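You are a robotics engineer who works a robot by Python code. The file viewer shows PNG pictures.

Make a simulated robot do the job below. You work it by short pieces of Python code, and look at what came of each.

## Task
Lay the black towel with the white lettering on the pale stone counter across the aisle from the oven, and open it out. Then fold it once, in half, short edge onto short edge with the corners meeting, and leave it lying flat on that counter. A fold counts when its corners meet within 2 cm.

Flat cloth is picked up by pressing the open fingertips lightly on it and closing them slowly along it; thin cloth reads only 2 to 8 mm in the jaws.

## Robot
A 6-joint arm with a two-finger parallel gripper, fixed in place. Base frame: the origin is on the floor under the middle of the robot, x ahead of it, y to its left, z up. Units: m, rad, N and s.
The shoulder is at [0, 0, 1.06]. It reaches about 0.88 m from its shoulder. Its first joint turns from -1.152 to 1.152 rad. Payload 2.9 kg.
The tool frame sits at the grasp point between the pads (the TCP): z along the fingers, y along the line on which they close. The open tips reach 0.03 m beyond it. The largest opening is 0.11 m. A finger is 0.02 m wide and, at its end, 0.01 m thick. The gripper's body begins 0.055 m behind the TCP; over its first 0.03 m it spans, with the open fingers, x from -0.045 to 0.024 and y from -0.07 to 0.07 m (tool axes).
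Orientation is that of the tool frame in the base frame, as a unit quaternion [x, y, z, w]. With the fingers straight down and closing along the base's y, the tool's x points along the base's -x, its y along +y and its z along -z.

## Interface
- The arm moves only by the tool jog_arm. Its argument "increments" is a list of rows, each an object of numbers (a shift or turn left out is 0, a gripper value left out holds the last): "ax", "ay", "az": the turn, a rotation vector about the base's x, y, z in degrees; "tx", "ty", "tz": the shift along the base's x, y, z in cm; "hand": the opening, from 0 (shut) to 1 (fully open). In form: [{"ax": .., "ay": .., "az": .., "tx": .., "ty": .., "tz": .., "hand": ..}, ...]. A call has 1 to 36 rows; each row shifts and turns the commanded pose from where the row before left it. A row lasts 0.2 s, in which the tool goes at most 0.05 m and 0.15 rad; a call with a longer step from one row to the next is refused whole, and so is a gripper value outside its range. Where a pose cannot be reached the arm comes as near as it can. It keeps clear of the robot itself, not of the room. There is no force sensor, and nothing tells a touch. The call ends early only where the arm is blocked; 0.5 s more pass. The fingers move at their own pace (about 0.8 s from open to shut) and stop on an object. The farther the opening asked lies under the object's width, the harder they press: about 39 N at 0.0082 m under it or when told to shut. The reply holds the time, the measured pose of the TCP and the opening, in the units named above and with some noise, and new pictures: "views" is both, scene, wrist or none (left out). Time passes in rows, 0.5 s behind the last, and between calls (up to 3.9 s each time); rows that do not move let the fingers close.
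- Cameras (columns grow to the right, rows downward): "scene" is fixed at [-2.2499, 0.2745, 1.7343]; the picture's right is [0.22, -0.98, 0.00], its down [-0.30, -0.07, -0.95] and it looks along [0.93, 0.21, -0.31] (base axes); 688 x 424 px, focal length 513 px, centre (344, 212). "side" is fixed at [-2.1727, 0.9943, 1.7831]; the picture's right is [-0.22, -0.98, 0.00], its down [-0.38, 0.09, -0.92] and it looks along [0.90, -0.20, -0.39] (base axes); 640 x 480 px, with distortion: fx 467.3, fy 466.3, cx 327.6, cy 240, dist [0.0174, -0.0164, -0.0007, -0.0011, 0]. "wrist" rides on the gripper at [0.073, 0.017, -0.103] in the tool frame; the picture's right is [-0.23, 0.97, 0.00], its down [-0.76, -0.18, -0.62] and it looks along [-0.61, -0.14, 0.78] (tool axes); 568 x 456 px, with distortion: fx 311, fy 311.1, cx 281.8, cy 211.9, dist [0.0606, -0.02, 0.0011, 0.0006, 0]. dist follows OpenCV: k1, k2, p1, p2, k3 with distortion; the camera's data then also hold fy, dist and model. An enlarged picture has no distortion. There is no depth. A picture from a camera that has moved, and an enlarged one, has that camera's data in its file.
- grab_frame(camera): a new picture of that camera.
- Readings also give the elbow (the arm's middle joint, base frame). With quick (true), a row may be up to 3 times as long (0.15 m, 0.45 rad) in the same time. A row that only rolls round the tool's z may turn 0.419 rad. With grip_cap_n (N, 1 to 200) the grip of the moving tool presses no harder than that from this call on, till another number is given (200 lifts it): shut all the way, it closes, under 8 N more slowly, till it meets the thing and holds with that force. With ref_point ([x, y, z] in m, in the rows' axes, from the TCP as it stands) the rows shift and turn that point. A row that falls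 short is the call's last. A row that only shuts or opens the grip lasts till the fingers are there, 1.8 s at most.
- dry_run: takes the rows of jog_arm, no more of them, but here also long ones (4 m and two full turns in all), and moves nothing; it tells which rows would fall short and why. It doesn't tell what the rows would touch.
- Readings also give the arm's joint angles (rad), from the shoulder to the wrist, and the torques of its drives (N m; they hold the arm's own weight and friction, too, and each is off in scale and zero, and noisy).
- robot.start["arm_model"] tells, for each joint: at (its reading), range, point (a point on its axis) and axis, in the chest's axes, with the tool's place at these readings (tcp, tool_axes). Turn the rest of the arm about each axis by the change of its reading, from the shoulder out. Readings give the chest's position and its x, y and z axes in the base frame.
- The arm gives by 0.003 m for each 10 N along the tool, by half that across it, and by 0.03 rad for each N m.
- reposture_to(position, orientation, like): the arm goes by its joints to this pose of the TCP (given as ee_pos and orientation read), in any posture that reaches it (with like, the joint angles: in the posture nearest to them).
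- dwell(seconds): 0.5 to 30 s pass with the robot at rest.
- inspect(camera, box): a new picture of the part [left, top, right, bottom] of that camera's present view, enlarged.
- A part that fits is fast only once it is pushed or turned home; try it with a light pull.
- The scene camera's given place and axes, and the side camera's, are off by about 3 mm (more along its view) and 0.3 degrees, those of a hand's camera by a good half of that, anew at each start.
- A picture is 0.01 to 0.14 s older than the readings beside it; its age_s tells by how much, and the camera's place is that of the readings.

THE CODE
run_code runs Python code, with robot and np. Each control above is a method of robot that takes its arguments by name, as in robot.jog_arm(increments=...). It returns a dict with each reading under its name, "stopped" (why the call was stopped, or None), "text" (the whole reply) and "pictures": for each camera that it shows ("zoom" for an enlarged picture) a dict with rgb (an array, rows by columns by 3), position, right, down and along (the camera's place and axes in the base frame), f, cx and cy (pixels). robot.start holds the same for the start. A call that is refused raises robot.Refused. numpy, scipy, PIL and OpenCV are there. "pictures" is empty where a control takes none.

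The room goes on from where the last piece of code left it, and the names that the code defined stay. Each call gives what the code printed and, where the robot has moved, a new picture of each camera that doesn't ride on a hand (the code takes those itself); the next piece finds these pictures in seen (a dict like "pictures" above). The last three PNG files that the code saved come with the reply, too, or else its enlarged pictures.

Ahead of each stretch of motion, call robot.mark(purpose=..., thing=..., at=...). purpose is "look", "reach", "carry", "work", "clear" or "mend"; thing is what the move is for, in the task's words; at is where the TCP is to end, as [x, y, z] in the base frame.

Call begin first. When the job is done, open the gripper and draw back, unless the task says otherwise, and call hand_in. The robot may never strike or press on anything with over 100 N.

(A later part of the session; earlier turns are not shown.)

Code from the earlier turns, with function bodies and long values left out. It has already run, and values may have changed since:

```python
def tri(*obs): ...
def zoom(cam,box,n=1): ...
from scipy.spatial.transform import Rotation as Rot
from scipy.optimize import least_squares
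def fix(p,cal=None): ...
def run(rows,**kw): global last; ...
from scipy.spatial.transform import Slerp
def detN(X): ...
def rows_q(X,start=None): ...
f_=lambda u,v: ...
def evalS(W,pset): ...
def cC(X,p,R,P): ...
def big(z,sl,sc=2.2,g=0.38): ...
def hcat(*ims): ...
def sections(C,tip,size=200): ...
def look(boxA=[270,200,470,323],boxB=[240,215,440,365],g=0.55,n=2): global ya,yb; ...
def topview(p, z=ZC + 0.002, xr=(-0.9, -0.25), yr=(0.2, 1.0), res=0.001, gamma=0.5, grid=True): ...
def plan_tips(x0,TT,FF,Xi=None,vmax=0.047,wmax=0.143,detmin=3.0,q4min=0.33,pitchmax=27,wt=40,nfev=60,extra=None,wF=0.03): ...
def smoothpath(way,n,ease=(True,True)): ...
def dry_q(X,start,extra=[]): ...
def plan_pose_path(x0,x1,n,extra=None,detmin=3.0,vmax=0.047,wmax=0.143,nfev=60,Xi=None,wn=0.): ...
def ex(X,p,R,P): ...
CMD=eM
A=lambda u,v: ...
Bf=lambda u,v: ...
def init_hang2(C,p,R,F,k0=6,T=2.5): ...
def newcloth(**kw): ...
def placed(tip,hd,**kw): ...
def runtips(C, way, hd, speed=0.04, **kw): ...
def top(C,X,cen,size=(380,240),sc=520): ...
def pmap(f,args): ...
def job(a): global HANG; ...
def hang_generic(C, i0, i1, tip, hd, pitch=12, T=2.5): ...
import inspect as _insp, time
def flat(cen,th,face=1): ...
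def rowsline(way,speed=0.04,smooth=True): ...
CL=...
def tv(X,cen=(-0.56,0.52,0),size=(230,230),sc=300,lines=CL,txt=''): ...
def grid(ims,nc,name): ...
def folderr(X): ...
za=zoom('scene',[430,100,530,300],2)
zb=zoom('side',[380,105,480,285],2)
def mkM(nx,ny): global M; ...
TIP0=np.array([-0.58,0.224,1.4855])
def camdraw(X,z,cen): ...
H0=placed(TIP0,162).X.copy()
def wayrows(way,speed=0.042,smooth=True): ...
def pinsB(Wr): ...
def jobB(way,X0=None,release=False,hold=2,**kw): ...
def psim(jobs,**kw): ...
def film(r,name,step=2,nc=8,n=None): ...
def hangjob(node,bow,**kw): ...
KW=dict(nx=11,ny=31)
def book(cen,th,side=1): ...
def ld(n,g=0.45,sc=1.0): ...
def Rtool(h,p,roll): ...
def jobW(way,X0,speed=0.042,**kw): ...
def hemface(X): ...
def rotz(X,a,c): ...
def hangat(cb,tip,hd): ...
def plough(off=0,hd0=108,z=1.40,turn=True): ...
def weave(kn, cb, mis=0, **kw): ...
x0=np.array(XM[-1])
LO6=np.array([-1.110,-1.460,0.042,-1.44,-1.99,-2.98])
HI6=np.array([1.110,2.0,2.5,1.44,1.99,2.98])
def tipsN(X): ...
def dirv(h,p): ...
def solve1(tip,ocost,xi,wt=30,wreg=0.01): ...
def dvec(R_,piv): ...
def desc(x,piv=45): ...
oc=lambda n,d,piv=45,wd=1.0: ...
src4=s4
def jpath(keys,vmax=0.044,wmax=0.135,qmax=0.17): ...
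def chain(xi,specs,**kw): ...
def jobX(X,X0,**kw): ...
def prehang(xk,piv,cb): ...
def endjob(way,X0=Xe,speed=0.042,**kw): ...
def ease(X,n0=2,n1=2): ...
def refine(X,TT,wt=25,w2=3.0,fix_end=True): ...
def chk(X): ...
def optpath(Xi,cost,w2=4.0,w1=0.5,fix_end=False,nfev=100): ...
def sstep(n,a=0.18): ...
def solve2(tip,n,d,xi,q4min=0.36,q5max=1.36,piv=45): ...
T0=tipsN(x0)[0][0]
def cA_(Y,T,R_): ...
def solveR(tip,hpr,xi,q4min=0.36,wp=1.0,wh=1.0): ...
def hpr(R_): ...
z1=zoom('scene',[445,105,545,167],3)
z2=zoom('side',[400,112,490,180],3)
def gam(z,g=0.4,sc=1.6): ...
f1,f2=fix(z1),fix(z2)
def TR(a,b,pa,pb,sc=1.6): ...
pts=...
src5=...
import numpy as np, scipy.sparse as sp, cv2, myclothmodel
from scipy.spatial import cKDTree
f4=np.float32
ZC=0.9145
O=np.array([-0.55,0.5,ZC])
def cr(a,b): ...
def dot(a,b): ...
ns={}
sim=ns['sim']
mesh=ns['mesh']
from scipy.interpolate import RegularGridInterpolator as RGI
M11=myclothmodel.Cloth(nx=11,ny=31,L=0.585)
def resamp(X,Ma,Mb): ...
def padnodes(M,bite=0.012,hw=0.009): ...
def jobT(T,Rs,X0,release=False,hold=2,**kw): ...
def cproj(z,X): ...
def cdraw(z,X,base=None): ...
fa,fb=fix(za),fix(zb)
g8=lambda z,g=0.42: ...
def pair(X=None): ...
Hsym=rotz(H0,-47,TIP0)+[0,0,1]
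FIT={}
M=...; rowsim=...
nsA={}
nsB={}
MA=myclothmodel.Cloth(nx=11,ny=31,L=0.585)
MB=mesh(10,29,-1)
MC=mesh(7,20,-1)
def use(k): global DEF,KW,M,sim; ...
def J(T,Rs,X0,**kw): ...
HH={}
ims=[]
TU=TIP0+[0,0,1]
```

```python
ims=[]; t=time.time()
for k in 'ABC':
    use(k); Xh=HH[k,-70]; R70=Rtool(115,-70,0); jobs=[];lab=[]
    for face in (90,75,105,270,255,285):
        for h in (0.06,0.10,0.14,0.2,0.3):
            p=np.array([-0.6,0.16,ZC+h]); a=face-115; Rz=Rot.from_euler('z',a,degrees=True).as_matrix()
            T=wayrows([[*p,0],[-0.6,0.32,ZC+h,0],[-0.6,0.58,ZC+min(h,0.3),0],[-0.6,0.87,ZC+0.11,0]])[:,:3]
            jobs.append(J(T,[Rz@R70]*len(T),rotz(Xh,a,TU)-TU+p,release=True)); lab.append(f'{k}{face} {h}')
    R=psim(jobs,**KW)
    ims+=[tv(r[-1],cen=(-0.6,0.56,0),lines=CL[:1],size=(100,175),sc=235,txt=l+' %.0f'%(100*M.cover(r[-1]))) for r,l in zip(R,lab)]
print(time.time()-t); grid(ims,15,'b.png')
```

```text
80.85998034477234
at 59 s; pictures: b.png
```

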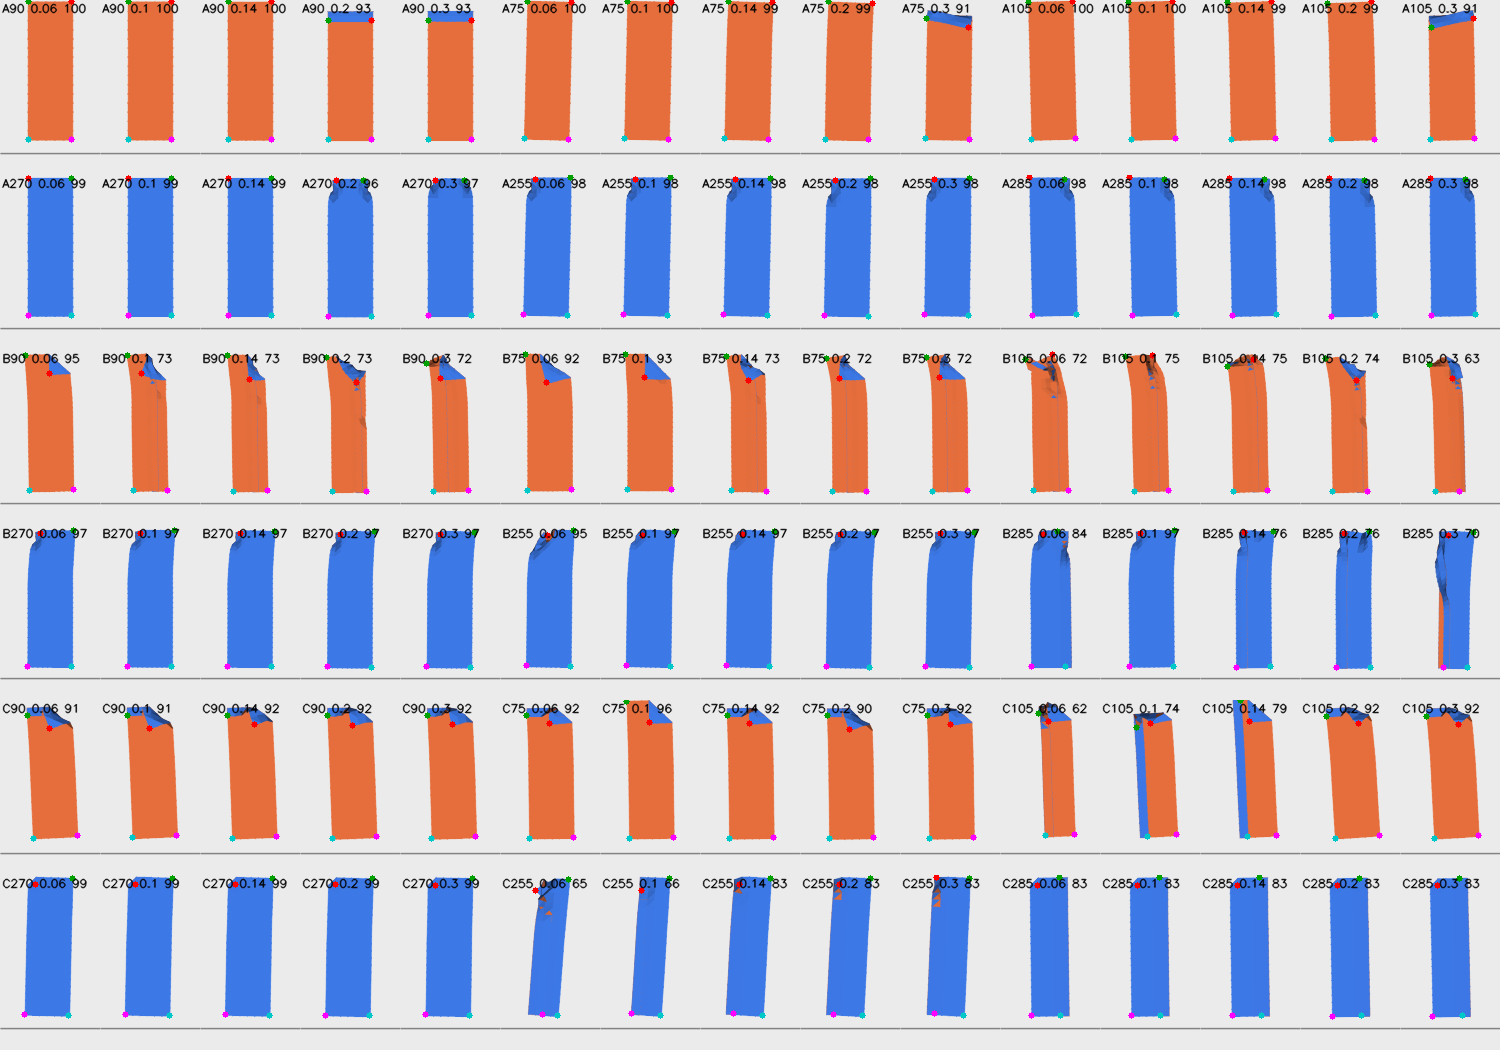

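```python
def solve3(tip,n,d,xi,wd=0.5,q5max=1.38,detmin=None):
    tip=np.array(tip)
    def f(x):
        T,R_=tipsN(x); R_=R_[0]
        return np.r_[80*(T[0]-tip),R_[:,1]-dirv(*n),wd*(R_[:,2]-dirv(*d)),0.005*(x-xi),20*(x[1]-LO6[1])*max(0,0.36-x[2]),5*max(0,abs(x[3])-q5max),0 if detmin is None else 0.1*max(0,detmin-detN(x[None])[0])]
    return least_squares(f,np.clip(xi,LO6+1e-4,HI6-1e-4),bounds=(LO6,HI6)).x
def chain3_(xi,specs,**kw):
    out=[]
    for tip,n,d in specs: xi=solve3(tip,n,d,xi,**kw); out.append(xi)
    return out
fam={}
for xs in (-0.56,-0.62,-0.68):
    h=0.14
    fam[xs]=chain3_(np.array([0.4,-1.4,0.4,1.2,-1.2,-2.0]),(((xs-0.03,0.17,ZC+h),(268,22),(268,-68)),((xs-0.01,0.30,ZC+h),(268,22),(268,-68)),((xs-0.01,0.42,ZC+h),(265,25),(265,-65)),((xs+0.03,0.60,ZC+0.13),(255,25),(255,-65)),((-0.49,0.73,ZC+0.12),(245,25),(245,-65)),((-0.41,0.785,ZC+0.125),(245,25),(245,-65))))
    print(xs); [print('  ',desc(x,0)) for x in fam[xs]]
```

```text
-0.56
   tip [-0.605  0.174  1.052] h 0.138 z(1, -86) n(247, -2) d(1, -86) q[ 0.28 -1.26  0.04  0.05 -1.99 -2.98] det 3.9
   tip [-0.573  0.301  1.054] h 0.139 z(74, -85) n(244, -5) d(74, -85) q[ 0.47 -1.31  0.17  0.21 -1.99 -2.98] det 0.5
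   tip [-0.57   0.42   1.054] h 0.140 z(128, -73) n(244, -8) d(128, -73) q[ 0.64 -1.39  0.31  0.39 -1.78 -2.98] det -0.5
   tip [-0.53   0.6    1.044] h 0.130 z(168, -29) n(246, 20) d(168, -29) q[ 1.11 -1.46  0.09  1.   -0.63 -2.54] det 1.0
   tip [-0.488  0.727  1.036] h 0.122 z(128, -29) n(212, 10) d(128, -29) q[ 1.01 -1.46  0.04  0.12 -0.66 -2.91] det -7.1
   tip [-0.408  0.78   1.042] h 0.128 z(120, -27) n(205, 9) d(120, -27) q[ 1.11 -1.46  0.04  0.07 -0.63 -2.95] det -7.3
-0.62
   tip [-0.65   0.17   1.054] h 0.140 z(149, -82) n(251, -2) d(149, -82) q[ 0.25 -1.4   0.35  0.1  -1.96 -2.98] det -5.0
   tip [-0.63   0.3    1.054] h 0.140 z(137, -75) n(250, -6) d(137, -75) q[ 0.44 -1.39  0.32  0.28 -1.84 -2.98] det -2.2
   tip [-0.63   0.42   1.054] h 0.140 z(146, -62) n(248, -6) d(146, -62) q[ 0.63 -1.41  0.29  0.42 -1.52 -2.98] det 2.2
   tip [-0.59   0.6    1.045] h 0.130 z(161, -26) n(241, 19) d(161, -26) q[ 0.99 -1.46  0.04  0.72 -0.57 -2.66] det -4.4
   tip [-0.488  0.727  1.036] h 0.122 z(128, -29) n(212, 10) d(128, -29) q[ 1.01 -1.46  0.04  0.12 -0.66 -2.91] det -7.1
   tip [-0.408  0.78   1.042] h 0.128 z(120, -27) n(205, 9) d(120, -27) q[ 1.11 -1.46  0.04  0.07 -0.63 -2.95] det -7.3
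-0.68
   tip [-0.71   0.17   1.054] h 0.140 z(200, -50) n(266, 19) d(200, -50) q[ 0.47 -1.41  0.26  1.39 -1.08 -1.92] det 13.2
   tip [-0.69   0.3    1.054] h 0.140 z(194, -42) n(265, 19) d(194, -42) q[ 0.67 -1.45  0.26  1.28 -0.91 -2.17] det 12.4
   tip [-0.69   0.42   1.054] h 0.140 z(182, -30) n(258, 21) d(182, -30) q[ 0.79 -1.46  0.13  0.95 -0.69 -2.48] det 3.4
   tip [-0.648  0.598  1.046] h 0.131 z(141, -26) n(225, 13) d(141, -26) q[ 0.78 -1.46  0.04  0.11 -0.61 -2.87] det -7.4
   tip [-0.488  0.727  1.036] h 0.122 z(128, -29) n(212, 10) d(128, -29) q[ 1.01 -1.46  0.04  0.12 -0.66 -2.91] det -7.1
   tip [-0.408  0.78   1.042] h 0.128 z(120, -27) n(205, 9) d(120, -27) q[ 1.11 -1.46  0.04  0.07 -0.63 -2.95] det -7.3
at 59 s; pictures: none, as the robot has not moved
```

```python
MID={}; ims=[]; t=time.time()
ends=[(120,-28,-80),(120,-28,-55),(120,-28,-25),(120,-28,0),(135,-28,-80),(135,-28,-45),(120,-28,-100),(120,-28,-130),(120,-28,-160),(100,-28,-130),(100,-28,-160),(85,-25,-170)]
for k in 'ABC':
    use(k); Xh=HH[k,-70]; R70=Rtool(115,-70,0); h=0.14
    p=np.array([-0.6,0.16,ZC+h]); a=270-115; Rz=Rot.from_euler('z',a,degrees=True).as_matrix()
    T=wayrows([[*p,0],[-0.6,0.32,ZC+h,0],[-0.6,0.80,ZC+0.125,0]])[:,:3]
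    X=sim([J(T,[Rz@R70]*len(T),rotz(Xh,a,TU)-TU+p)],**KW)[0][-1].astype(float)
    MID[k]=X; pe_=T[-1]
    X=rotz(X,-23,pe_); Rs0=Rot.from_euler('z',-23,degrees=True).as_matrix()@Rz@R70; X[:,2]=np.maximum(X[:,2],ZC+0.0015)
    # lay the part that hung over the edge out flat
    Xf_=rotz(flat((-0.6,0.0),90,1 if X[M.I[-1,-1],0]<X[M.I[-1,0],0] else -1),0,pe_)
    T=wayrows([[*p,0],[-0.6,0.32,ZC+h,0],[-0.6,0.87,ZC+0.125,0]])[:,:3]
    X=sim([J(T,[Rz@R70]*len(T),rotz(Xh,a,TU)-TU+p)],**KW)[0][-1].astype(float); pe_=T[-1]; X=rotz(X,-23,pe_)-pe_+[-0.46,0.67,pe_[2]]; MID[k]=X
    jobs=[]
    for e in ends:
        Rs=Slerp([0,1],Rot.from_matrix([Rs0,Rtool(*e)]))(np.linspace(0,1,12)).as_matrix()
        jobs.append(J(np.linspace([-0.46,0.67,pe_[2]],[-0.41,0.785,pe_[2]],12),Rs,X,release=True,inf=1))
    R=psim(jobs,**KW)
    ims+=[tv(r[-1],cen=(-0.5,0.58,0),lines=CL[:1],size=(125,200),sc=270,txt=f'{e[0]} {e[2]}'+' %.0f'%(100*M.cover(r[-1]))) for r,e in zip(R,ends)]
print(time.time()-t); grid(ims,12,'b.png')
```

```text
48.830050230026245
at 59 s; pictures: b.png
```

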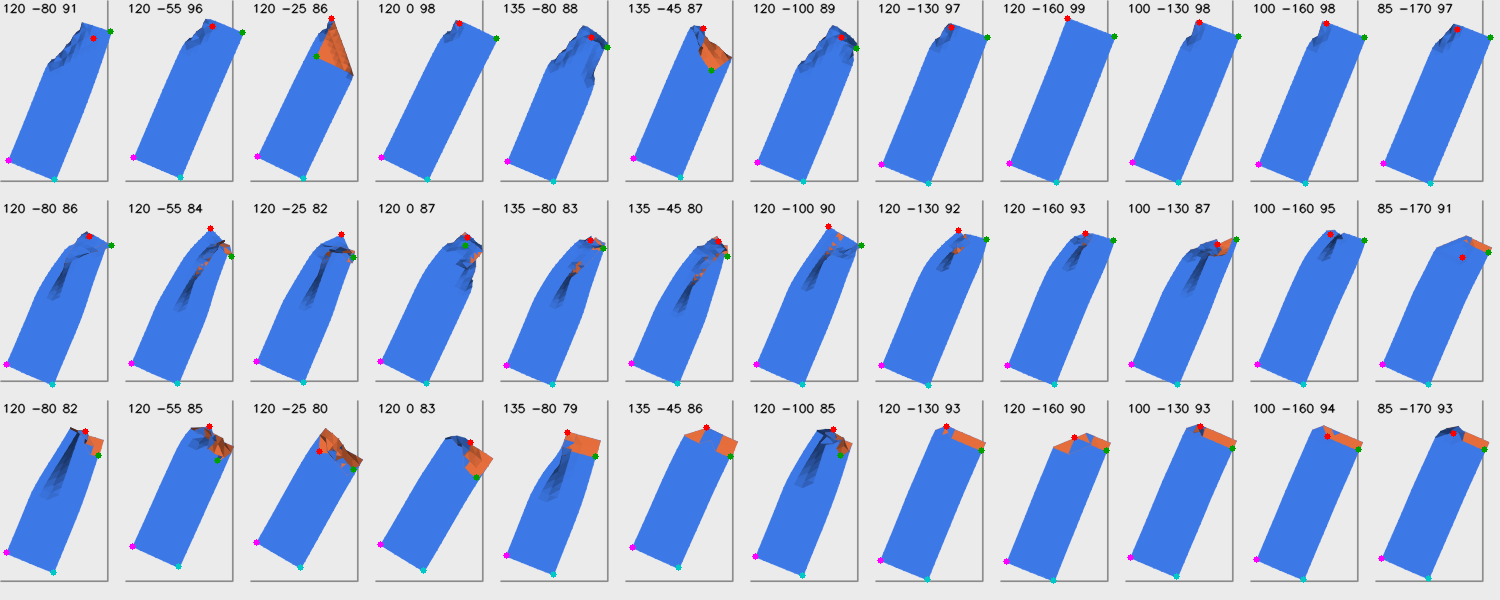

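```python
def solve4(tip,ex,zd,xi,wz=0.35,q5max=1.38,detmin=None):
    """ex: wanted heading of the held edge (tool x, level); zd: wanted finger direction"""
    tip=np.array(tip)
    def f(x):
        T,R_=tipsN(x); R_=R_[0]
        return np.r_[80*(T[0]-tip),R_[:,0]-dirv(ex,0),wz*(R_[:,2]-dirv(*zd)),0.005*(x-xi),20*(x[1]-LO6[1])*max(0,0.36-x[2]),5*max(0,abs(x[3])-q5max),0 if detmin is None else 0.1*max(0,detmin-detN(x[None])[0])]
    return least_squares(f,np.clip(xi,LO6+1e-4,HI6-1e-4),bounds=(LO6,HI6)).x
fam={}
for xs in (-0.60,-0.66):
  for h in (0.07,0.12):
    xi=np.array([0.1,-1.4,0.4,-1.3,-1.2,-1.6]); ks=[]
    for tip,ex,zd,wz in (((xs-0.01,0.17,ZC+h),175,(85,-70),1),((xs,0.30,ZC+h),175,(85,-70),1),((xs,0.42,ZC+h+0.01),172,(82,-70),0.6),((xs+0.06,0.60,ZC+0.12),165,(75,-70),0.35),((-0.48,0.72,ZC+0.12),160,(70,-70),0.35),((-0.405,0.775,ZC+0.125),157,(67,-70),0.35)):
        xi=solve4(tip,ex,zd,xi,wz); ks.append(xi)
    fam[xs,h]=ks; print(xs,h); [print('  ',desc(x,0),hpr(tipsN(x)[1][0])) for x in ks]
ims=[]; t=time.time()
for k in 'ABC':
    use(k); pj=[]
    for key,ks in fam.items():
        T,R_=tipsN(ks[0]); Rs=Slerp([0,1],Rot.from_matrix([CMD[1],R_[0]]))(np.linspace(0,1,16)).as_matrix(); pj.append(J([TU]*16,Rs,HH[k],extra=2.5))
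    RP=psim(pj,**KW); jobs=[];lab=[]
    for (key,ks),r in zip(fam.items(),RP):
        T,R_=tipsN(ease(jpath(ks)))
        for mu in (0.4,0.8): jobs.append(J(T,R_,r[-1].astype(float)-TU+T[0],release=True,mu=mu,mucc=mu)); lab.append(f'{k} {key} {mu} f{hemface(r[-1])[0]}')
    R=psim(jobs,**KW)
    ims+=[tv(r[-1],cen=(-0.54,0.55,0),size=(185,220),sc=290,txt=l+' %.0f'%(100*M.cover(r[-1]))) for r,l in zip(R,lab)]
print(time.time()-t); grid(ims,8,'b.png')
```

```text
-0.6 0.07
   tip [-0.612  0.17   0.984] h 0.069 z(37, -79) n(85, 7) d(37, -79) q[ 0.25 -1.39  0.1   0.36 -1.99  0.18] det 3.6 (np.float64(36.5), np.float64(-79.5), np.float64(-48.0))
   tip [-0.6    0.3    0.985] h 0.070 z(89, -71) n(85, 19) d(89, -71) q[ 0.43 -1.46  0.25  0.98 -1.95  0.57] det 6.9 (np.float64(88.5), np.float64(-70.6), np.float64(3.3))
   tip [-0.6    0.42   0.994] h 0.080 z(141, -72) n(82, 9) d(141, -72) q[ 0.63 -1.46  0.26  0.25 -1.63 -0.26] det 0.2 (np.float64(141.2), np.float64(-72.4), np.float64(57.9))
   tip [-0.54   0.6    1.034] h 0.120 z(97, -28) n(75, 60) d(97, -28) q[ 0.58 -1.46  0.04 -0.95 -0.59 -1.53] det -2.4 (np.float64(96.6), np.float64(-28.5), np.float64(10.7))
   tip [-0.48   0.719  1.035] h 0.120 z(109, -29) n(70, 54) d(109, -29) q[ 0.87 -1.46  0.04 -0.4  -0.65 -1.26] det -6.0 (np.float64(109.4), np.float64(-29.3), np.float64(21.9))
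   tip [-0.404  0.774  1.04 ] h 0.125 z(108, -28) n(67, 55) d(108, -28) q[ 1.01 -1.46  0.04 -0.28 -0.63 -1.24] det -6.7 (np.float64(107.6), np.float64(-27.9), np.float64(21.8))
-0.6 0.12
   tip [-0.614  0.171  1.033] h 0.119 z(30, -86) n(85, 3) d(30, -86) q[ 0.26 -1.32  0.11  0.14 -1.99 -0.05] det 2.2 (np.float64(30.2), np.float64(-85.5), np.float64(-54.7))
   tip [-0.6    0.3    1.034] h 0.120 z(94, -72) n(85, 18) d(94, -72) q[ 0.43 -1.42  0.32  0.75 -1.99  0.33] det 1.4 (np.float64(93.7), np.float64(-71.7), np.float64(8.3))
   tip [-0.6    0.42   1.044] h 0.130 z(138, -68) n(82, 12) d(138, -68) q[ 0.63 -1.43  0.34  0.33 -1.68 -0.2 ] det -0.4 (np.float64(138.5), np.float64(-68.3), np.float64(54.5))
   tip [-0.54   0.6    1.034] h 0.120 z(97, -28) n(75, 60) d(97, -28) q[ 0.58 -1.46  0.04 -0.95 -0.59 -1.53] det -2.4 (np.float64(96.6), np.float64(-28.5), np.float64(10.7))
   tip [-0.48   0.719  1.035] h 0.120 z(109, -29) n(70, 54) d(109, -29) q[ 0.87 -1.46  0.04 -0.4  -0.65 -1.26] det -6.0 (np.float64(109.4), np.float64(-29.3), np.float64(21.9))
   tip [-0.404  0.774  1.04 ] h 0.125 z(108, -28) n(67, 55) d(108, -28) q[ 1.01 -1.46  0.04 -0.28 -0.63 -1.24] det -6.7 (np.float64(107.6), np.float64(-27.9), np.float64(21.8))
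-0.66 0.07
   tip [-0.671  0.17   0.984] h 0.070 z(165, -72) n(85, 3) d(165, -72) q[ 0.15 -1.4   0.14 -1.39 -1.54 -1.47] det 13.0 (np.float64(165.0), np.float64(-71.7), np.float64(79.5))
   tip [-0.66   0.3    0.984] h 0.070 z(119, -58) n(85, 27) d(119, -58) q[ 0.22 -1.45  0.15 -1.3  -1.15 -1.56] det 10.7 (np.float64(119.3), np.float64(-57.8), np.float64(30.0))
   tip [-0.66   0.42   0.994] h 0.080 z(117, -47) n(82, 38) d(117, -47) q[ 0.37 -1.46  0.1  -0.93 -0.96 -1.35] det 4.3 (np.float64(116.8), np.float64(-46.9), np.float64(26.9))
   tip [-0.6    0.6    1.035] h 0.120 z(113, -29) n(75, 55) d(113, -29) q[ 0.62 -1.46  0.04 -0.61 -0.63 -1.31] det -4.6 (np.float64(112.8), np.float64(-29.1), np.float64(20.6))
   tip [-0.48   0.719  1.035] h 0.120 z(109, -29) n(70, 54) d(109, -29) q[ 0.87 -1.46  0.04 -0.4  -0.65 -1.26] det -6.0 (np.float64(109.4), np.float64(-29.3), np.float64(21.9))
   tip [-0.404  0.774  1.04 ] h 0.125 z(108, -28) n(67, 55) d(108, -28) q[ 1.01 -1.46  0.04 -0.28 -0.63 -1.24] det -6.7 (np.float64(107.6), np.float64(-27.9), np.float64(21.8))
-0.66 0.12
   tip [-0.67   0.17   1.034] h 0.120 z(127, -73) n(85, 13) d(127, -73) q[ 0.24 -1.44  0.36  0.63 -1.89  0.41] det -0.0 (np.float64(126.7), np.float64(-73.0), np.float64(40.4))
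   tip [-0.66   0.3    1.034] h 0.120 z(145, -70) n(85, 10) d(145, -70) q[ 0.44 -1.44  0.35  0.42 -1.72  0.02] det -0.1 (np.float64(144.6), np.float64(-70.1), np.float64(58.0))
   tip [-0.66   0.42   1.044] h 0.130 z(144, -57) n(82, 17) d(144, -57) q[ 0.53 -1.43  0.27 -0.32 -1.39 -0.79] det 2.2 (np.float64(144.1), np.float64(-56.7), np.float64(57.6))
   tip [-0.6    0.6    1.035] h 0.120 z(113, -29) n(75, 55) d(113, -29) q[ 0.62 -1.46  0.04 -0.61 -0.63 -1.31] det -4.6 (np.float64(112.8), np.float64(-29.1), np.float64(20.6))
   tip [-0.48   0.719  1.035] h 0.120 z(109, -29) n(70, 54) d(109, -29) q[ 0.87 -1.46  0.04 -0.4  -0.65 -1.26] det -6.0 (np.float64(109.4), np.float64(-29.3), np.float64(21.9))
   tip [-0.404  0.774  1.04 ] h 0.125 z(108, -28) n(67, 55) d(108, -28) q[ 1.01 -1.46  0.04 -0.28 -0.63 -1.24] det -6.7 (np.float64(107.6), np.float64(-27.9), np.float64(21.8))
86.32131338119507
at 59 s; pictures: b.png
```

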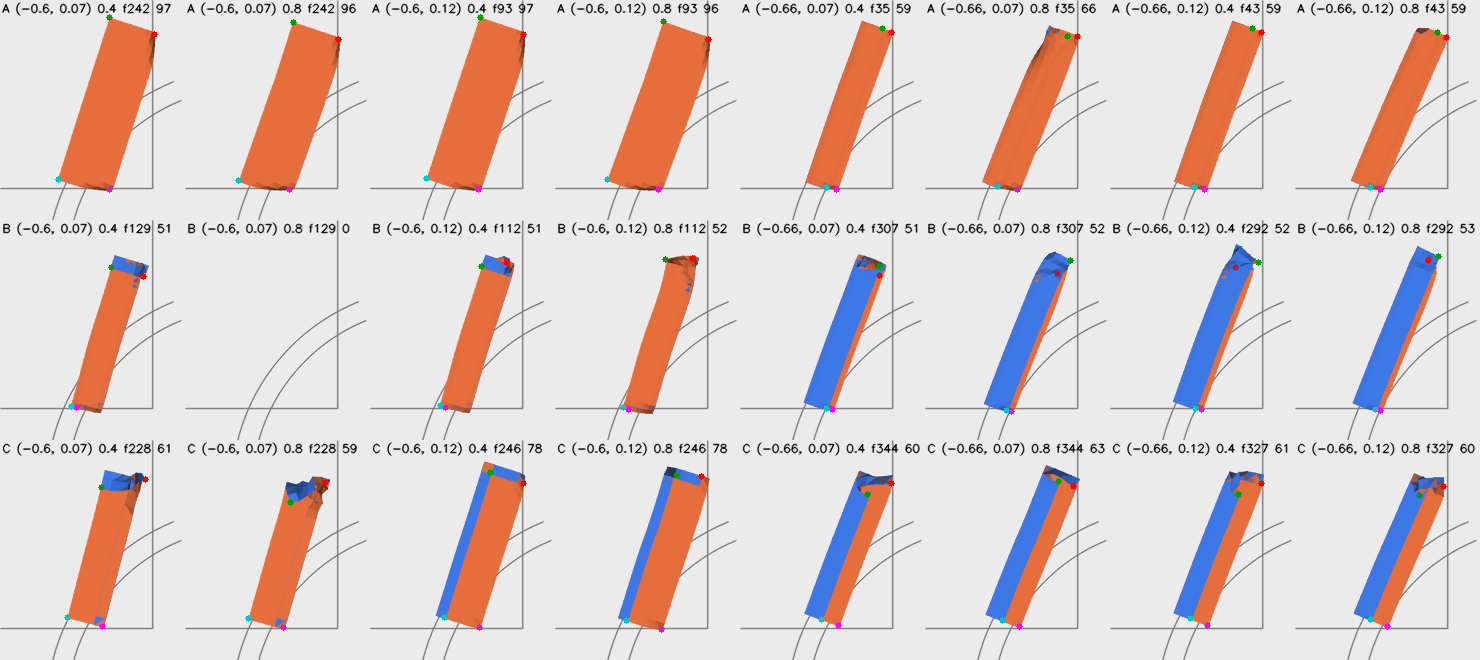

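```python
def solveL(y,h,pitch,xi,hd=90,q5max=1.42,xpref=None,tilt=0):
    """level held edge, fingers toward heading hd; x is left free"""
    def f(x):
        T,R_=tipsN(x); T,R_=T[0],R_[0]; ex=np.degrees(np.arctan2(R_[1,0],R_[0,0]))%360
        return np.r_[80*(T[1]-y),80*(T[2]-ZC-h),10*(R_[2,0]-np.sin(np.radians(tilt))),0.03*(ex-hd-90),3*(R_[2,2]-np.sin(np.radians(pitch))),0 if xpref is None else 2*(T[0]-xpref),0.003*(x-xi),20*(x[1]-LO6[1])*max(0,0.36-x[2]),30*max(0,abs(x[3])-q5max),30*max(0,0.06-x[2])]
    return least_squares(f,np.clip(xi,LO6+1e-4,HI6-1e-4),bounds=(LO6,HI6)).x
xi=np.array([0.05,-1.42,0.35,-1.4,-1.2,-1.6])
for y,h,p in ((0.18,0.12,-64),(0.26,0.12,-64),(0.34,0.12,-62),(0.42,0.12,-55),(0.5,0.12,-45),(0.18,0.15,-64),(0.26,0.08,-64)):
    xi=solveL(y,h,p,xi); print(desc(xi,0),'x-axis',tipsN(xi)[1][0][:,0].round(2))
xk0=solveL(0.18,0.125,-64,np.array([0.05,-1.42,0.35,-1.4,-1.2,-1.6])); print(desc(xk0,0))
n=17; u=sstep(n)[:,None]; Tk0=tipsN(xk0)[0][0]
TT=T0+(Tk0-T0)*u+np.sin(np.pi*u)*np.array([-0.02,-0.03,0.0])
def cA_(Y,T,R_): return np.c_[10*(T-TT),0.1*np.maximum(0,5-detN(Y)),5*np.maximum(0,0.3-Y[:,2])]
XA=optpath(x0+(xk0-x0)*u,cA_,fix_end=True,w2=6,w1=2)
print(chk(XA)); [print(desc(x,0)) for x in XA[::2]]
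print(dry_q(XA,CMD))
T,R_=tipsN(XA); ims=[]
for k in 'ABC':
    use(k); r=sim([J(T,R_,HH[k]-[0,0,1],extra=3)],**KW)[0]; print(k,hemface(r[-1]),r[:,:,1].max()); HH[k,'k0']=r[-1].astype(float); c=T[-1]-[0,0,0.29]
    ims.append(np.hstack([M.draw(r[-1],(-1,0,0),(0,0,1),c,520,(120,330)),M.draw(r[-1],(0,-1,0),(0,0,1),c,520,(120,330))]))
grid(ims,3,'a.png')
```

```text
tip [-0.695  0.18   1.034] h 0.119 z(118, -45) n(117, 45) d(118, -45) q[-0.04 -1.4   0.12 -1.42 -0.88 -1.97] det 7.7 x-axis [-0.89 -0.46  0.01]
tip [-0.67   0.26   1.034] h 0.119 z(113, -47) n(112, 43) d(113, -47) q[ 0.09 -1.4   0.14 -1.42 -0.91 -2.  ] det 8.6 x-axis [-0.92 -0.38  0.01]
tip [-0.634  0.34   1.034] h 0.120 z(108, -48) n(107, 42) d(108, -48) q[ 0.22 -1.4   0.16 -1.42 -0.94 -2.04] det 9.5 x-axis [-0.96 -0.29  0.01]
tip [-0.587  0.42   1.034] h 0.120 z(101, -47) n(100, 43) d(101, -47) q[ 0.35 -1.42  0.18 -1.42 -0.93 -2.05] det 10.1 x-axis [-0.98 -0.18  0.01]
tip [-0.527  0.5    1.034] h 0.120 z(92, -44) n(92, 46) d(92, -44) q[ 0.47 -1.45  0.22 -1.42 -0.88 -2.05] det 11.1 x-axis [-1.   -0.03  0.  ]
tip [-0.7    0.18   1.064] h 0.149 z(121, -43) n(120, 47) d(121, -43) q[-0.04 -1.38  0.17 -1.42 -0.87 -2.04] det 9.2 x-axis [-0.86 -0.51  0.01]
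tip [-0.659  0.26   0.994] h 0.079 z(109, -50) n(107, 40) d(109, -50) q[ 0.1  -1.42  0.07 -1.42 -0.94 -1.9 ] det 6.7 x-axis [-0.95 -0.31  0.01]
tip [-0.696  0.18   1.039] h 0.124 z(119, -45) n(117, 45) d(119, -45) q[-0.04 -1.4   0.13 -1.42 -0.88 -1.98] det 8.0
rows 16 step 0.035 rot 0.087 dq 0.07 det 8.0..29.0
tip [-0.58   0.225  1.485] h 0.571 z(115, 12) n(295, 78) d(115, 12) q[-0.08 -1.25  0.82 -1.22 -0.23 -2.63] det 29.0
tip [-0.593  0.216  1.455] h 0.540 z(115, 8) n(305, 82) d(115, 8) q[-0.1  -1.27  0.8  -1.28 -0.24 -2.58] det 28.5
tip [-0.619  0.2    1.396] h 0.482 z(116, 1) n(356, 87) d(116, 1) q[-0.13 -1.31  0.74 -1.37 -0.26 -2.5 ] det 27.5
tip [-0.648  0.186  1.331] h 0.417 z(117, -5) n(90, 84) d(117, -5) q[-0.15 -1.35  0.67 -1.43 -0.32 -2.41] det 25.7
tip [-0.678  0.178  1.268] h 0.354 z(119, -12) n(108, 78) d(119, -12) q[-0.14 -1.39  0.58 -1.44 -0.4  -2.3 ] det 22.9
tip [-0.7    0.176  1.2  ] h 0.286 z(121, -20) n(113, 70) d(121, -20) q[-0.12 -1.41  0.48 -1.44 -0.53 -2.2 ] det 19.4
tip [-0.709  0.178  1.13 ] h 0.216 z(122, -29) n(115, 60) d(122, -29) q[-0.09 -1.43  0.37 -1.44 -0.67 -2.1 ] det 15.8
tip [-0.706  0.18   1.073] h 0.158 z(121, -39) n(115, 51) d(121, -39) q[-0.06 -1.43  0.26 -1.44 -0.8  -2.02] det 12.3
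tip [-0.696  0.18   1.039] h 0.124 z(119, -45) n(117, 45) d(119, -45) q[-0.04 -1.4   0.13 -1.42 -0.88 -1.98] det 8.0
every row is in reach
A (117, 0.115) 0.29874697
B (125, 0.065) 0.2760371
C (295, 0.076) 0.2866789
at 59 s; pictures: scene, side, a.png
```

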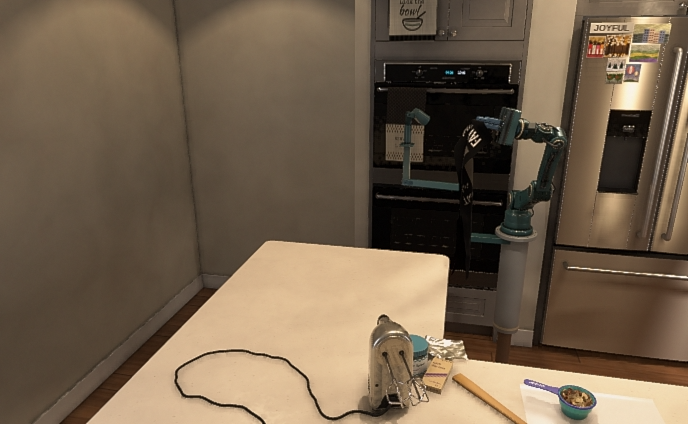

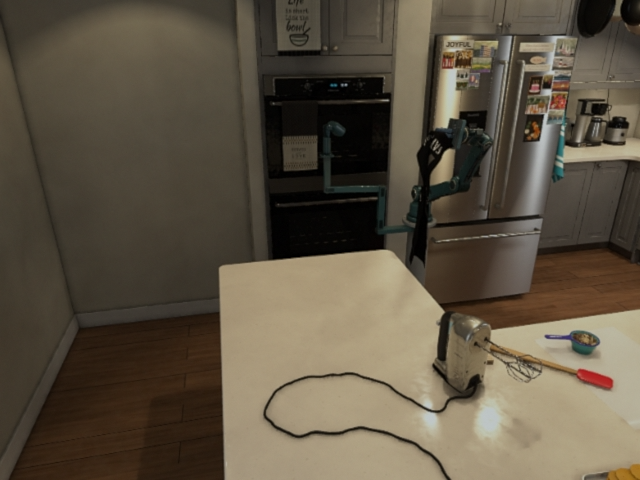

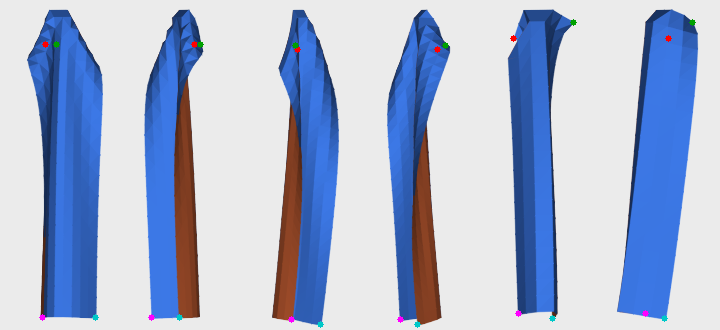

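```python
xk0=solveL(0.165,0.125,-64,np.array([0.05,-1.42,0.35,-1.4,-1.2,-1.6]),q5max=1.40); print(desc(xk0,0))
n=15; u=sstep(n)[:,None]; Tk0=tipsN(xk0)[0][0]
TT=T0+(Tk0-T0)*u+np.sin(np.pi*u)*np.array([-0.02,-0.035,0.0])
def cA_(Y,T,R_): return np.c_[10*(T-TT),0.1*np.maximum(0,5-detN(Y)),10*np.maximum(0,-1.41-Y[:,3])]
XA=optpath(x0+(xk0-x0)*u,cA_,fix_end=True,w2=6,w1=2)
print(chk(XA)); d=dry_q(XA,CMD); print(d)
rows,end=rows_q(XA,CMD); rows=rows[1:] if all(abs(v)<1e-9 for v in rows[0].values()) else rows
robot.mark(purpose='carry',thing='black towel with the white lettering',at=[float(v) for v in end[0]])
r=run(rows,views='none'); CMD=end; XM=XA
print(r['stopped'], r['text'][:600])
```

```text
tip [-0.703  0.165  1.039] h 0.124 z(121, -44) n(119, 46) d(121, -44) q[-0.06 -1.4   0.13 -1.4  -0.87 -1.97] det 7.7
rows 14 step 0.040 rot 0.089 dq 0.08 det 7.6..29.0
every row is in reach
t: 62.1
ee_pos: [-0.6901, 0.148, 1.0601]
orientation: [-0.234, 0.892, 0.372, -0.104]
opening: 0.0017
joint angles: [-0.058, -1.386, 0.0, 0.098, -1.391, -0.871, -1.951]
joint torques: [0.33, 17.87, 0.11, 5.94, 0.27, 0.63, 0.02]
elbow: [-0.355, -0.0193, 1.1526]
joints allow a turn about the tool's z of: [5.061, -1.047]
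chest position: [-0.0004, 0.0, 1.0611]
chest axes: [[1.0, 0.0, 0.0], [0.0, 1.0, 0.0], [0.0, 0.0, 1.0]]
None t: 62.1
ee_pos: [-0.6901, 0.148, 1.0601]
orientation: [-0.234, 0.892, 0.372, -0.104]
opening: 0.0017
joint angles: [-0.058, -1.386, 0.0, 0.098, -1.391, -0.871, -1.951]
joint torques: [0.33, 17.87, 0.11, 5.94, 0.27, 0.63, 0.02]
elbow: [-0.355, -0.0193, 1.1526]
joints allow a turn about the tool's z of: [5.061, -1.047]
chest position: [-0.0004, 0.0, 1.0611]
chest axes: [[1.0, 0.0, 0.0], [0.0, 1.0, 0.0], [0.0, 0.0, 1.0]]
at 62 s; pictures: scene, side
```

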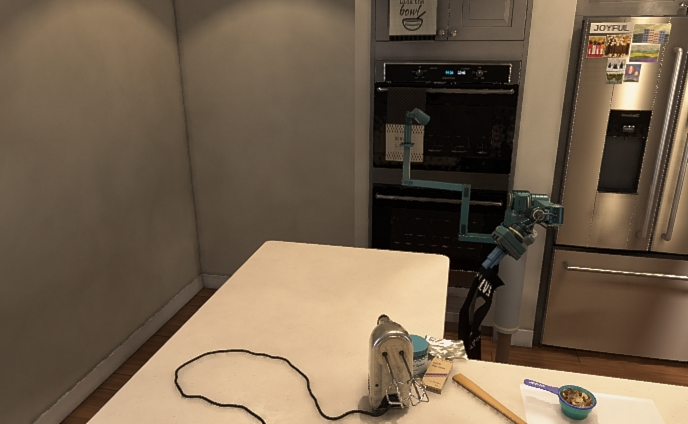

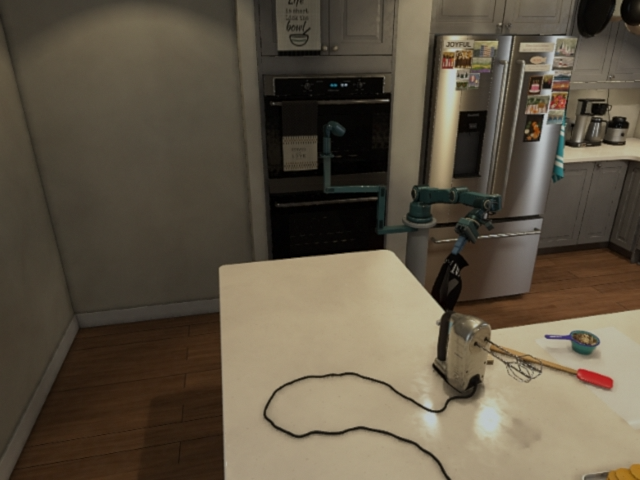

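```python
for i in range(8): robot.grab_frame(camera='side')
z1=zoom('scene',[400,250,580,365],2); z2=zoom('side',[385,235,510,330],2); w=robot.grab_frame(camera='wrist'); z3=w['pictures']['wrist']
print(w['text'][:300])
gam(z1).save('a.png'); gam(z2).save('b.png'); gam(z3,0.5,2).save('c.png')
```

```text
taken
at 70 s; pictures: a.png, b.png, c.png
```

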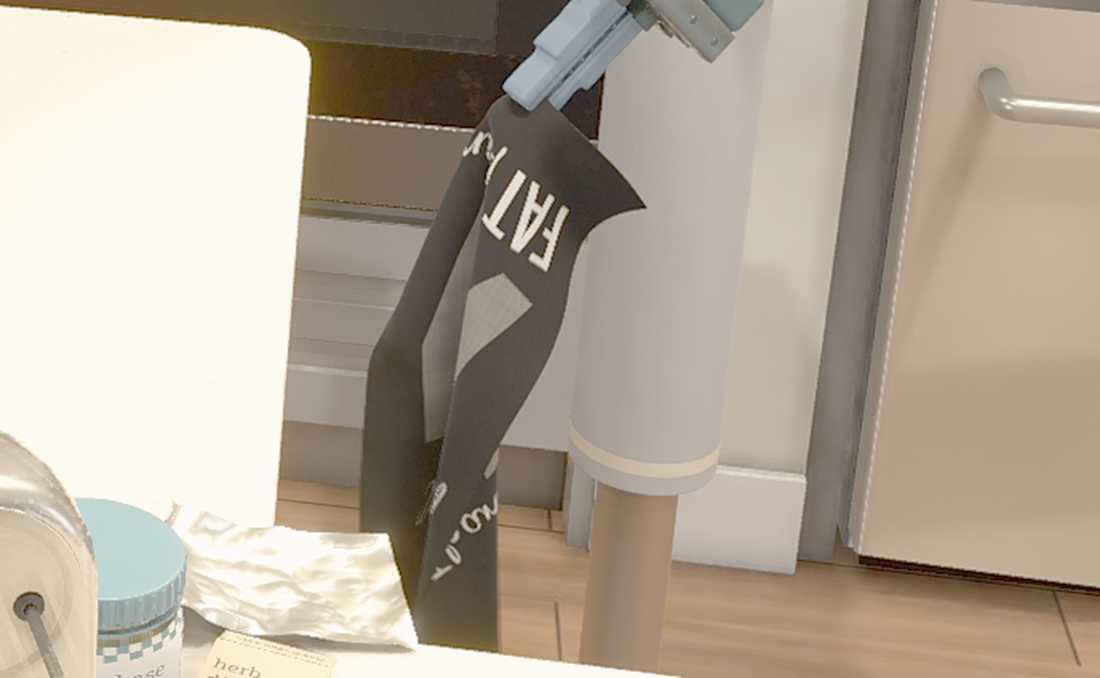

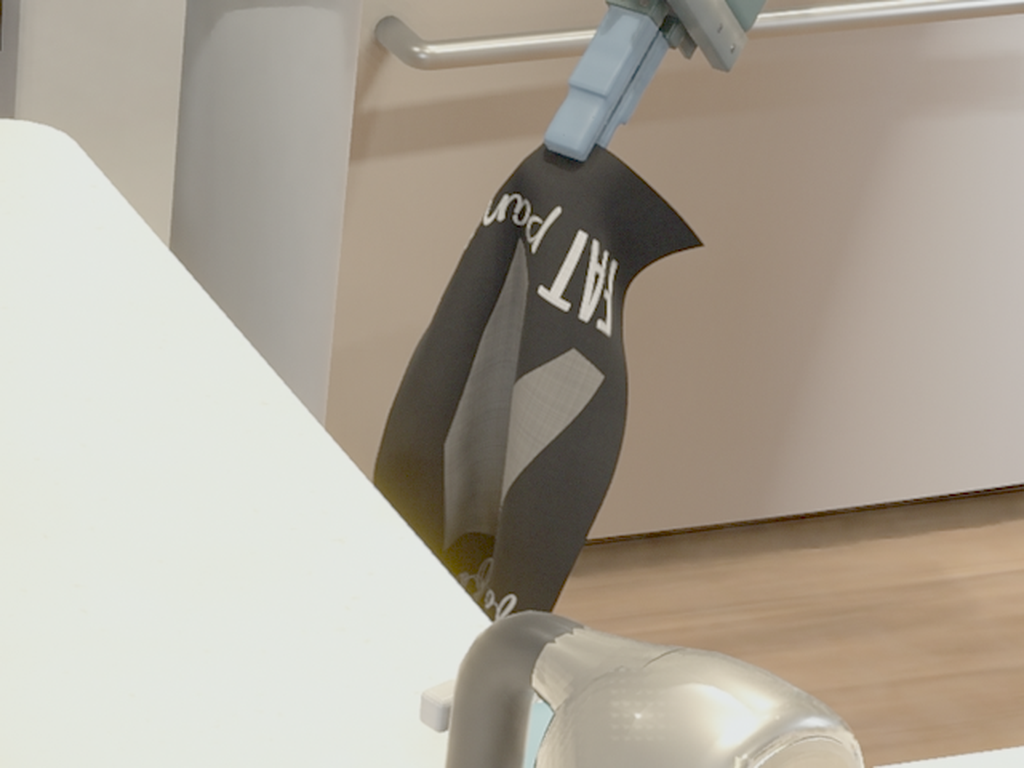

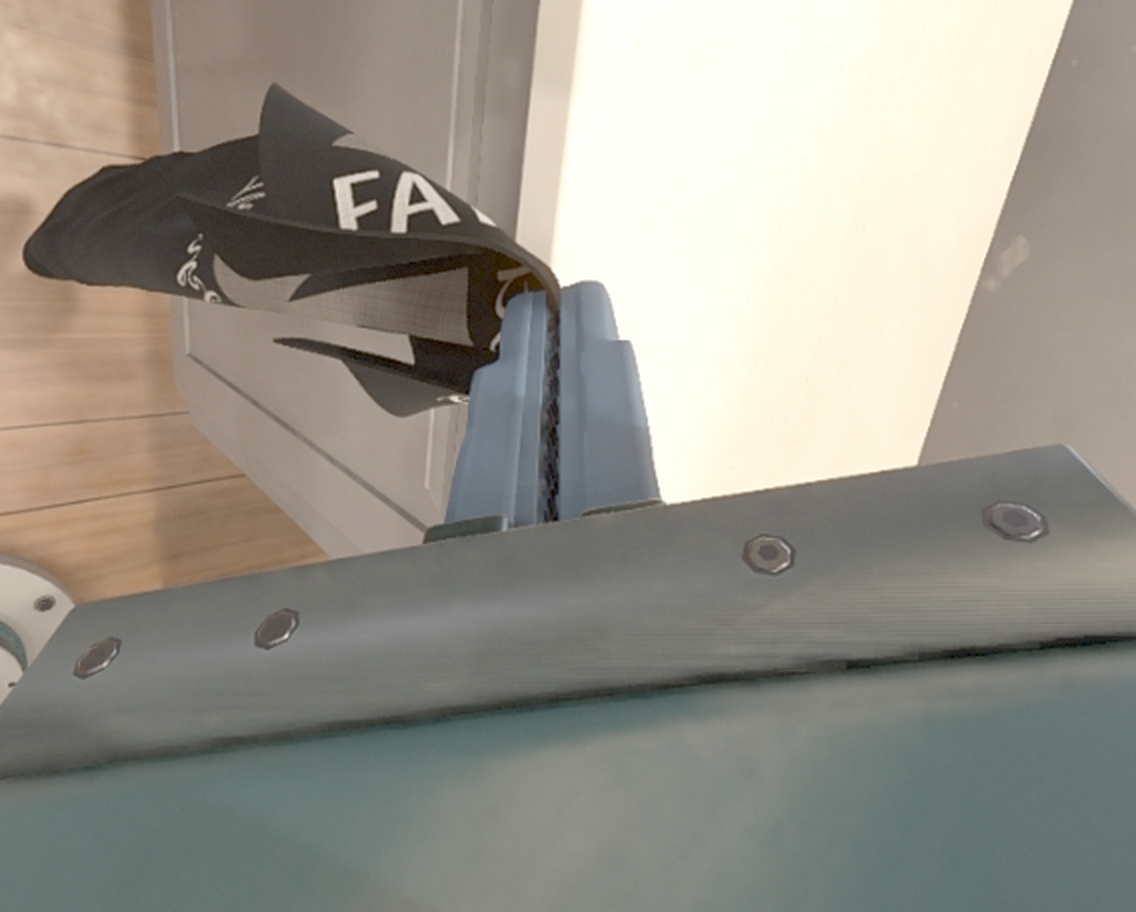

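```python
f1,f2=fix(z1),fix(z2); ZP1=(f1,f2,z3); POSE1=(CMD[0]+0.03*CMD[1][:,2],CMD[1].copy())
def pair2(X=None):
    a=g8(f1) if X is None else cdraw(f1,X); b=g8(f2) if X is None else cdraw(f2,X)
    return cv2.resize(np.hstack([a[40:424,200:420],b[70:454,220:460]]),None,fx=0.5,fy=0.5,interpolation=cv2.INTER_AREA)
def both(Xa=None,Xb_=None):
    u=cv2.resize(pair(Xa),(230,380)); return np.vstack([u[:250],pair2(Xb_)])
T,R_=tipsN(XA); T=np.r_[[T[0]]*14,T]+[0,0,1]; R_=np.r_[[R_[0]]*14,R_]
ims=[both()]; FIT={}
def trial(tag,ps):
    Xi=resamp(Hsym,M11,M); RA=psim([J(T,R_,Xi,extra=3,**p) for p in ps],**KW)
    for p,r in zip(ps,RA):
        Xa,Xb_=r[13].astype(float)-[0,0,1],r[-1].astype(float)-[0,0,1]; im=both(Xa,Xb_); cv2.putText(im,tag+' '+' '.join(f'{v}' for v in p.values()),(2,245),0,0.42,(0,0,0),1,16); ims.append(im); FIT[tag,tuple(p.values())]=(Xa,Xb_)
        print(tag,p,hemface(Xa),hemface(Xb_))
use('A'); trial('A',[dict(cb=c_,shear=s_) for c_,s_ in ((0.011,0.12),(0.013,0.12),(0.013,0.02),(0.0145,0.005))])
use('B'); trial('B',[dict(cb=c_,kc=k_,ks=s_) for c_,k_,s_ in ((0.014,0.03,0.1),(0.014,0.005,1),(0.016,0.01,0.02),(0.014,1,0.01),(0.014,0.03,0.003),(0.016,0.003,0.1))])
MD=mesh(9,26,0); MD.pad=[MD.I[0,3],MD.I[0,4],MD.I[0,5],MD.I[1,4]]; M=MD; KW=dict(M=MD); trial('alt',[dict(cb=c_,kc=k_,ks=s_) for c_,k_,s_ in ((0.014,0.03,1),(0.014,1,0.01),(0.016,0.01,0.1))])
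grid(ims,7,'a.png')
```

```text
A {'cb': 0.011, 'shear': 0.12} (115, 0.064) (119, 0.082)
A {'cb': 0.013, 'shear': 0.12} (115, 0.071) (119, 0.1)
A {'cb': 0.013, 'shear': 0.02} (115, 0.078) (119, 0.087)
A {'cb': 0.0145, 'shear': 0.005} (114, 0.079) (119, 0.085)
B {'cb': 0.014, 'kc': 0.03, 'ks': 0.1} (104, 0.06) (103, 0.067)
B {'cb': 0.014, 'kc': 0.005, 'ks': 1} (128, 0.055) (124, 0.058)
B {'cb': 0.016, 'kc': 0.01, 'ks': 0.02} (33, 0.076) (42, 0.073)
B {'cb': 0.014, 'kc': 1, 'ks': 0.01} (91, 0.068) (280, 0.06)
B {'cb': 0.014, 'kc': 0.03, 'ks': 0.003} (43, 0.049) (49, 0.048)
B {'cb': 0.016, 'kc': 0.003, 'ks': 0.1} (347, 0.08) (351, 0.079)
alt {'cb': 0.014, 'kc': 0.03, 'ks': 1} (115, 0.024) (122, 0.074)
alt {'cb': 0.014, 'kc': 1, 'ks': 0.01} (116, 0.026) (302, 0.064)
alt {'cb': 0.016, 'kc': 0.01, 'ks': 0.1} (115, 0.013) (123, 0.086)
at 70 s; pictures: a.png
```

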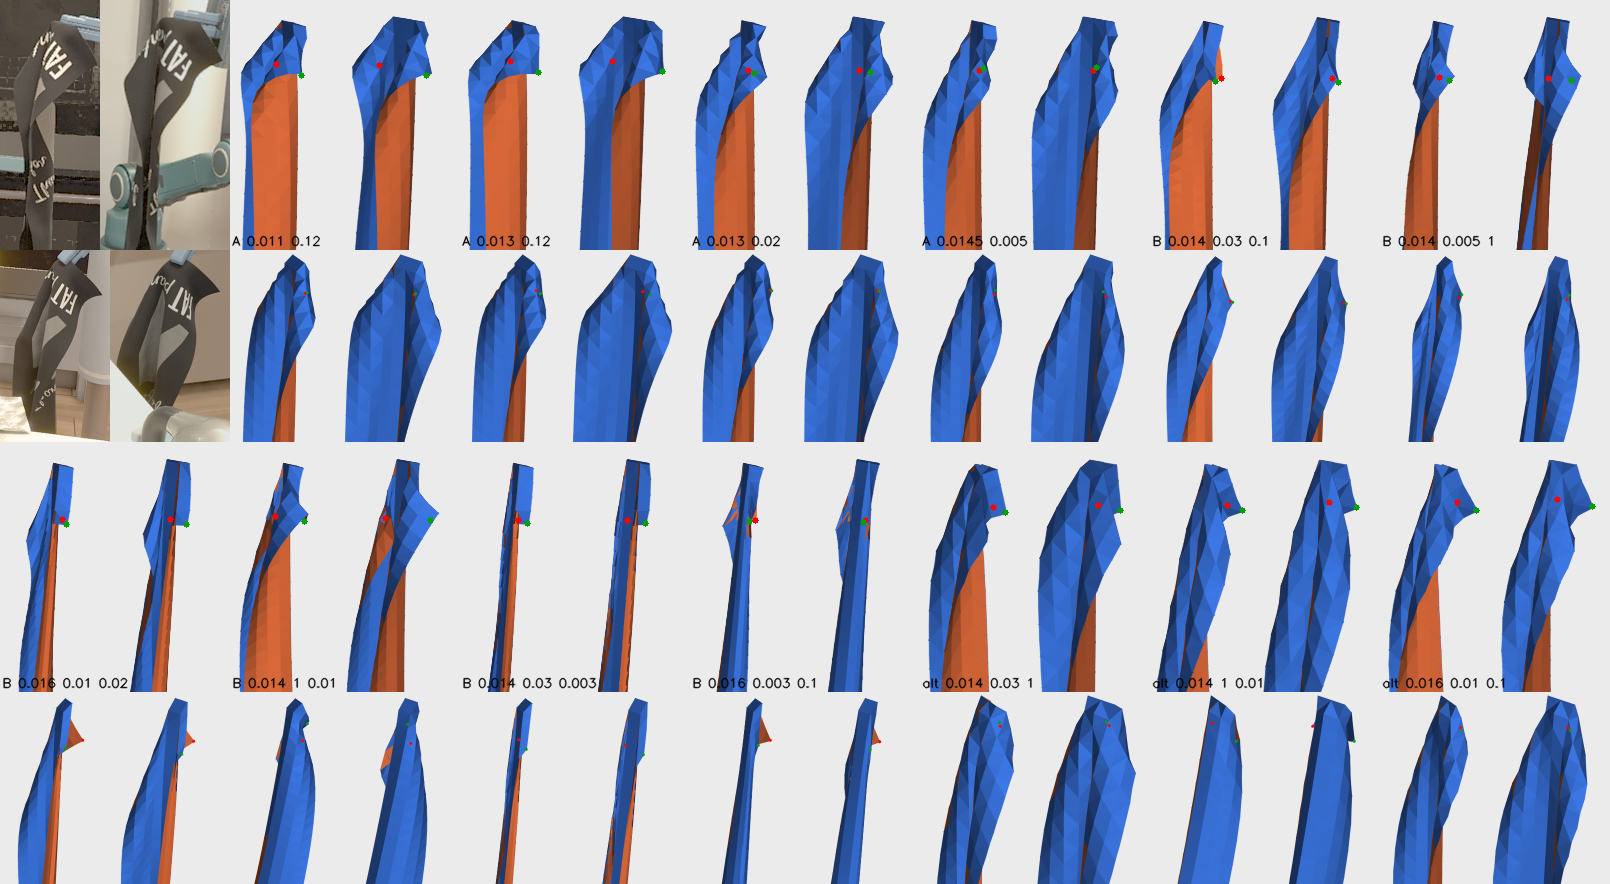

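```python
ims=[both()]
def setM(nx,ny,dg,pad=None):
    global M,KW,sim,DEF
    M=mesh(nx,ny,dg); M.pad=padnodes(M) if pad is None else [M.I[j,i] for j,i in pad]; KW=dict(M=M); sim=nsB['sim']; DEF={}
setM(7,20,-1,[(0,2),(0,3),(0,4),(1,3)]); trial('7u',[dict(cb=c_,kc=k_) for c_,k_ in ((0.016,0.01),(0.02,0.01),(0.02,0.003),(0.016,0.1))])
setM(8,23,-1,[(0,3),(0,4),(1,3),(1,4)]); trial('8u',[dict(cb=c_,kc=k_) for c_,k_ in ((0.016,0.01),(0.02,0.01),(0.02,0.003),(0.016,0.1))])
setM(7,20,0,[(0,2),(0,3),(0,4),(1,3)]); trial('7a',[dict(cb=c_,kc=k_) for c_,k_ in ((0.016,0.01),(0.02,0.01),(0.02,0.1),(0.016,1))])
setM(9,26,0,[(0,3),(0,4),(0,5),(1,4)]); trial('9a',[dict(cb=c_,kc=k_) for c_,k_ in ((0.016,0.03),(0.019,0.01),(0.019,0.1),(0.016,1))])
setM(8,23,0,[(0,3),(0,4),(1,3),(1,4)]); trial('8a',[dict(cb=c_,kc=k_) for c_,k_ in ((0.016,0.03),(0.019,0.01),(0.019,0.1),(0.016,1))])
grid(ims,7,'a.png')
```

```text
7u {'cb': 0.016, 'kc': 0.01} (152, 0.015) (295, 0.044)
7u {'cb': 0.02, 'kc': 0.01} (156, 0.035) (303, 0.092)
7u {'cb': 0.02, 'kc': 0.003} (215, 0.059) (141, 0.101)
7u {'cb': 0.016, 'kc': 0.1} (154, 0.027) (140, 0.103)
8u {'cb': 0.016, 'kc': 0.01} (120, 0.06) (121, 0.066)
8u {'cb': 0.02, 'kc': 0.01} (116, 0.092) (115, 0.11)
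8u {'cb': 0.02, 'kc': 0.003} (115, 0.094) (112, 0.093)
8u {'cb': 0.016, 'kc': 0.1} (138, 0.065) (117, 0.107)
7a {'cb': 0.016, 'kc': 0.01} (115, 0.007) (122, 0.078)
7a {'cb': 0.02, 'kc': 0.01} (115, 0.014) (123, 0.134)
7a {'cb': 0.02, 'kc': 0.1} (115, 0.013) (252, 0.091)
7a {'cb': 0.016, 'kc': 1} (146, 0.013) (229, 0.076)
9a {'cb': 0.016, 'kc': 0.03} (115, 0.045) (122, 0.117)
9a {'cb': 0.019, 'kc': 0.01} (115, 0.063) (123, 0.136)
9a {'cb': 0.019, 'kc': 0.1} (115, 0.096) (122, 0.165)
9a {'cb': 0.016, 'kc': 1} (114, 0.091) (300, 0.073)
8a {'cb': 0.016, 'kc': 0.03} (118, 0.062) (111, 0.088)
8a {'cb': 0.019, 'kc': 0.01} (114, 0.092) (108, 0.103)
8a {'cb': 0.019, 'kc': 0.1} (117, 0.099) (106, 0.133)
8a {'cb': 0.016, 'kc': 1} (119, 0.082) (107, 0.122)
at 70 s; pictures: a.png
```

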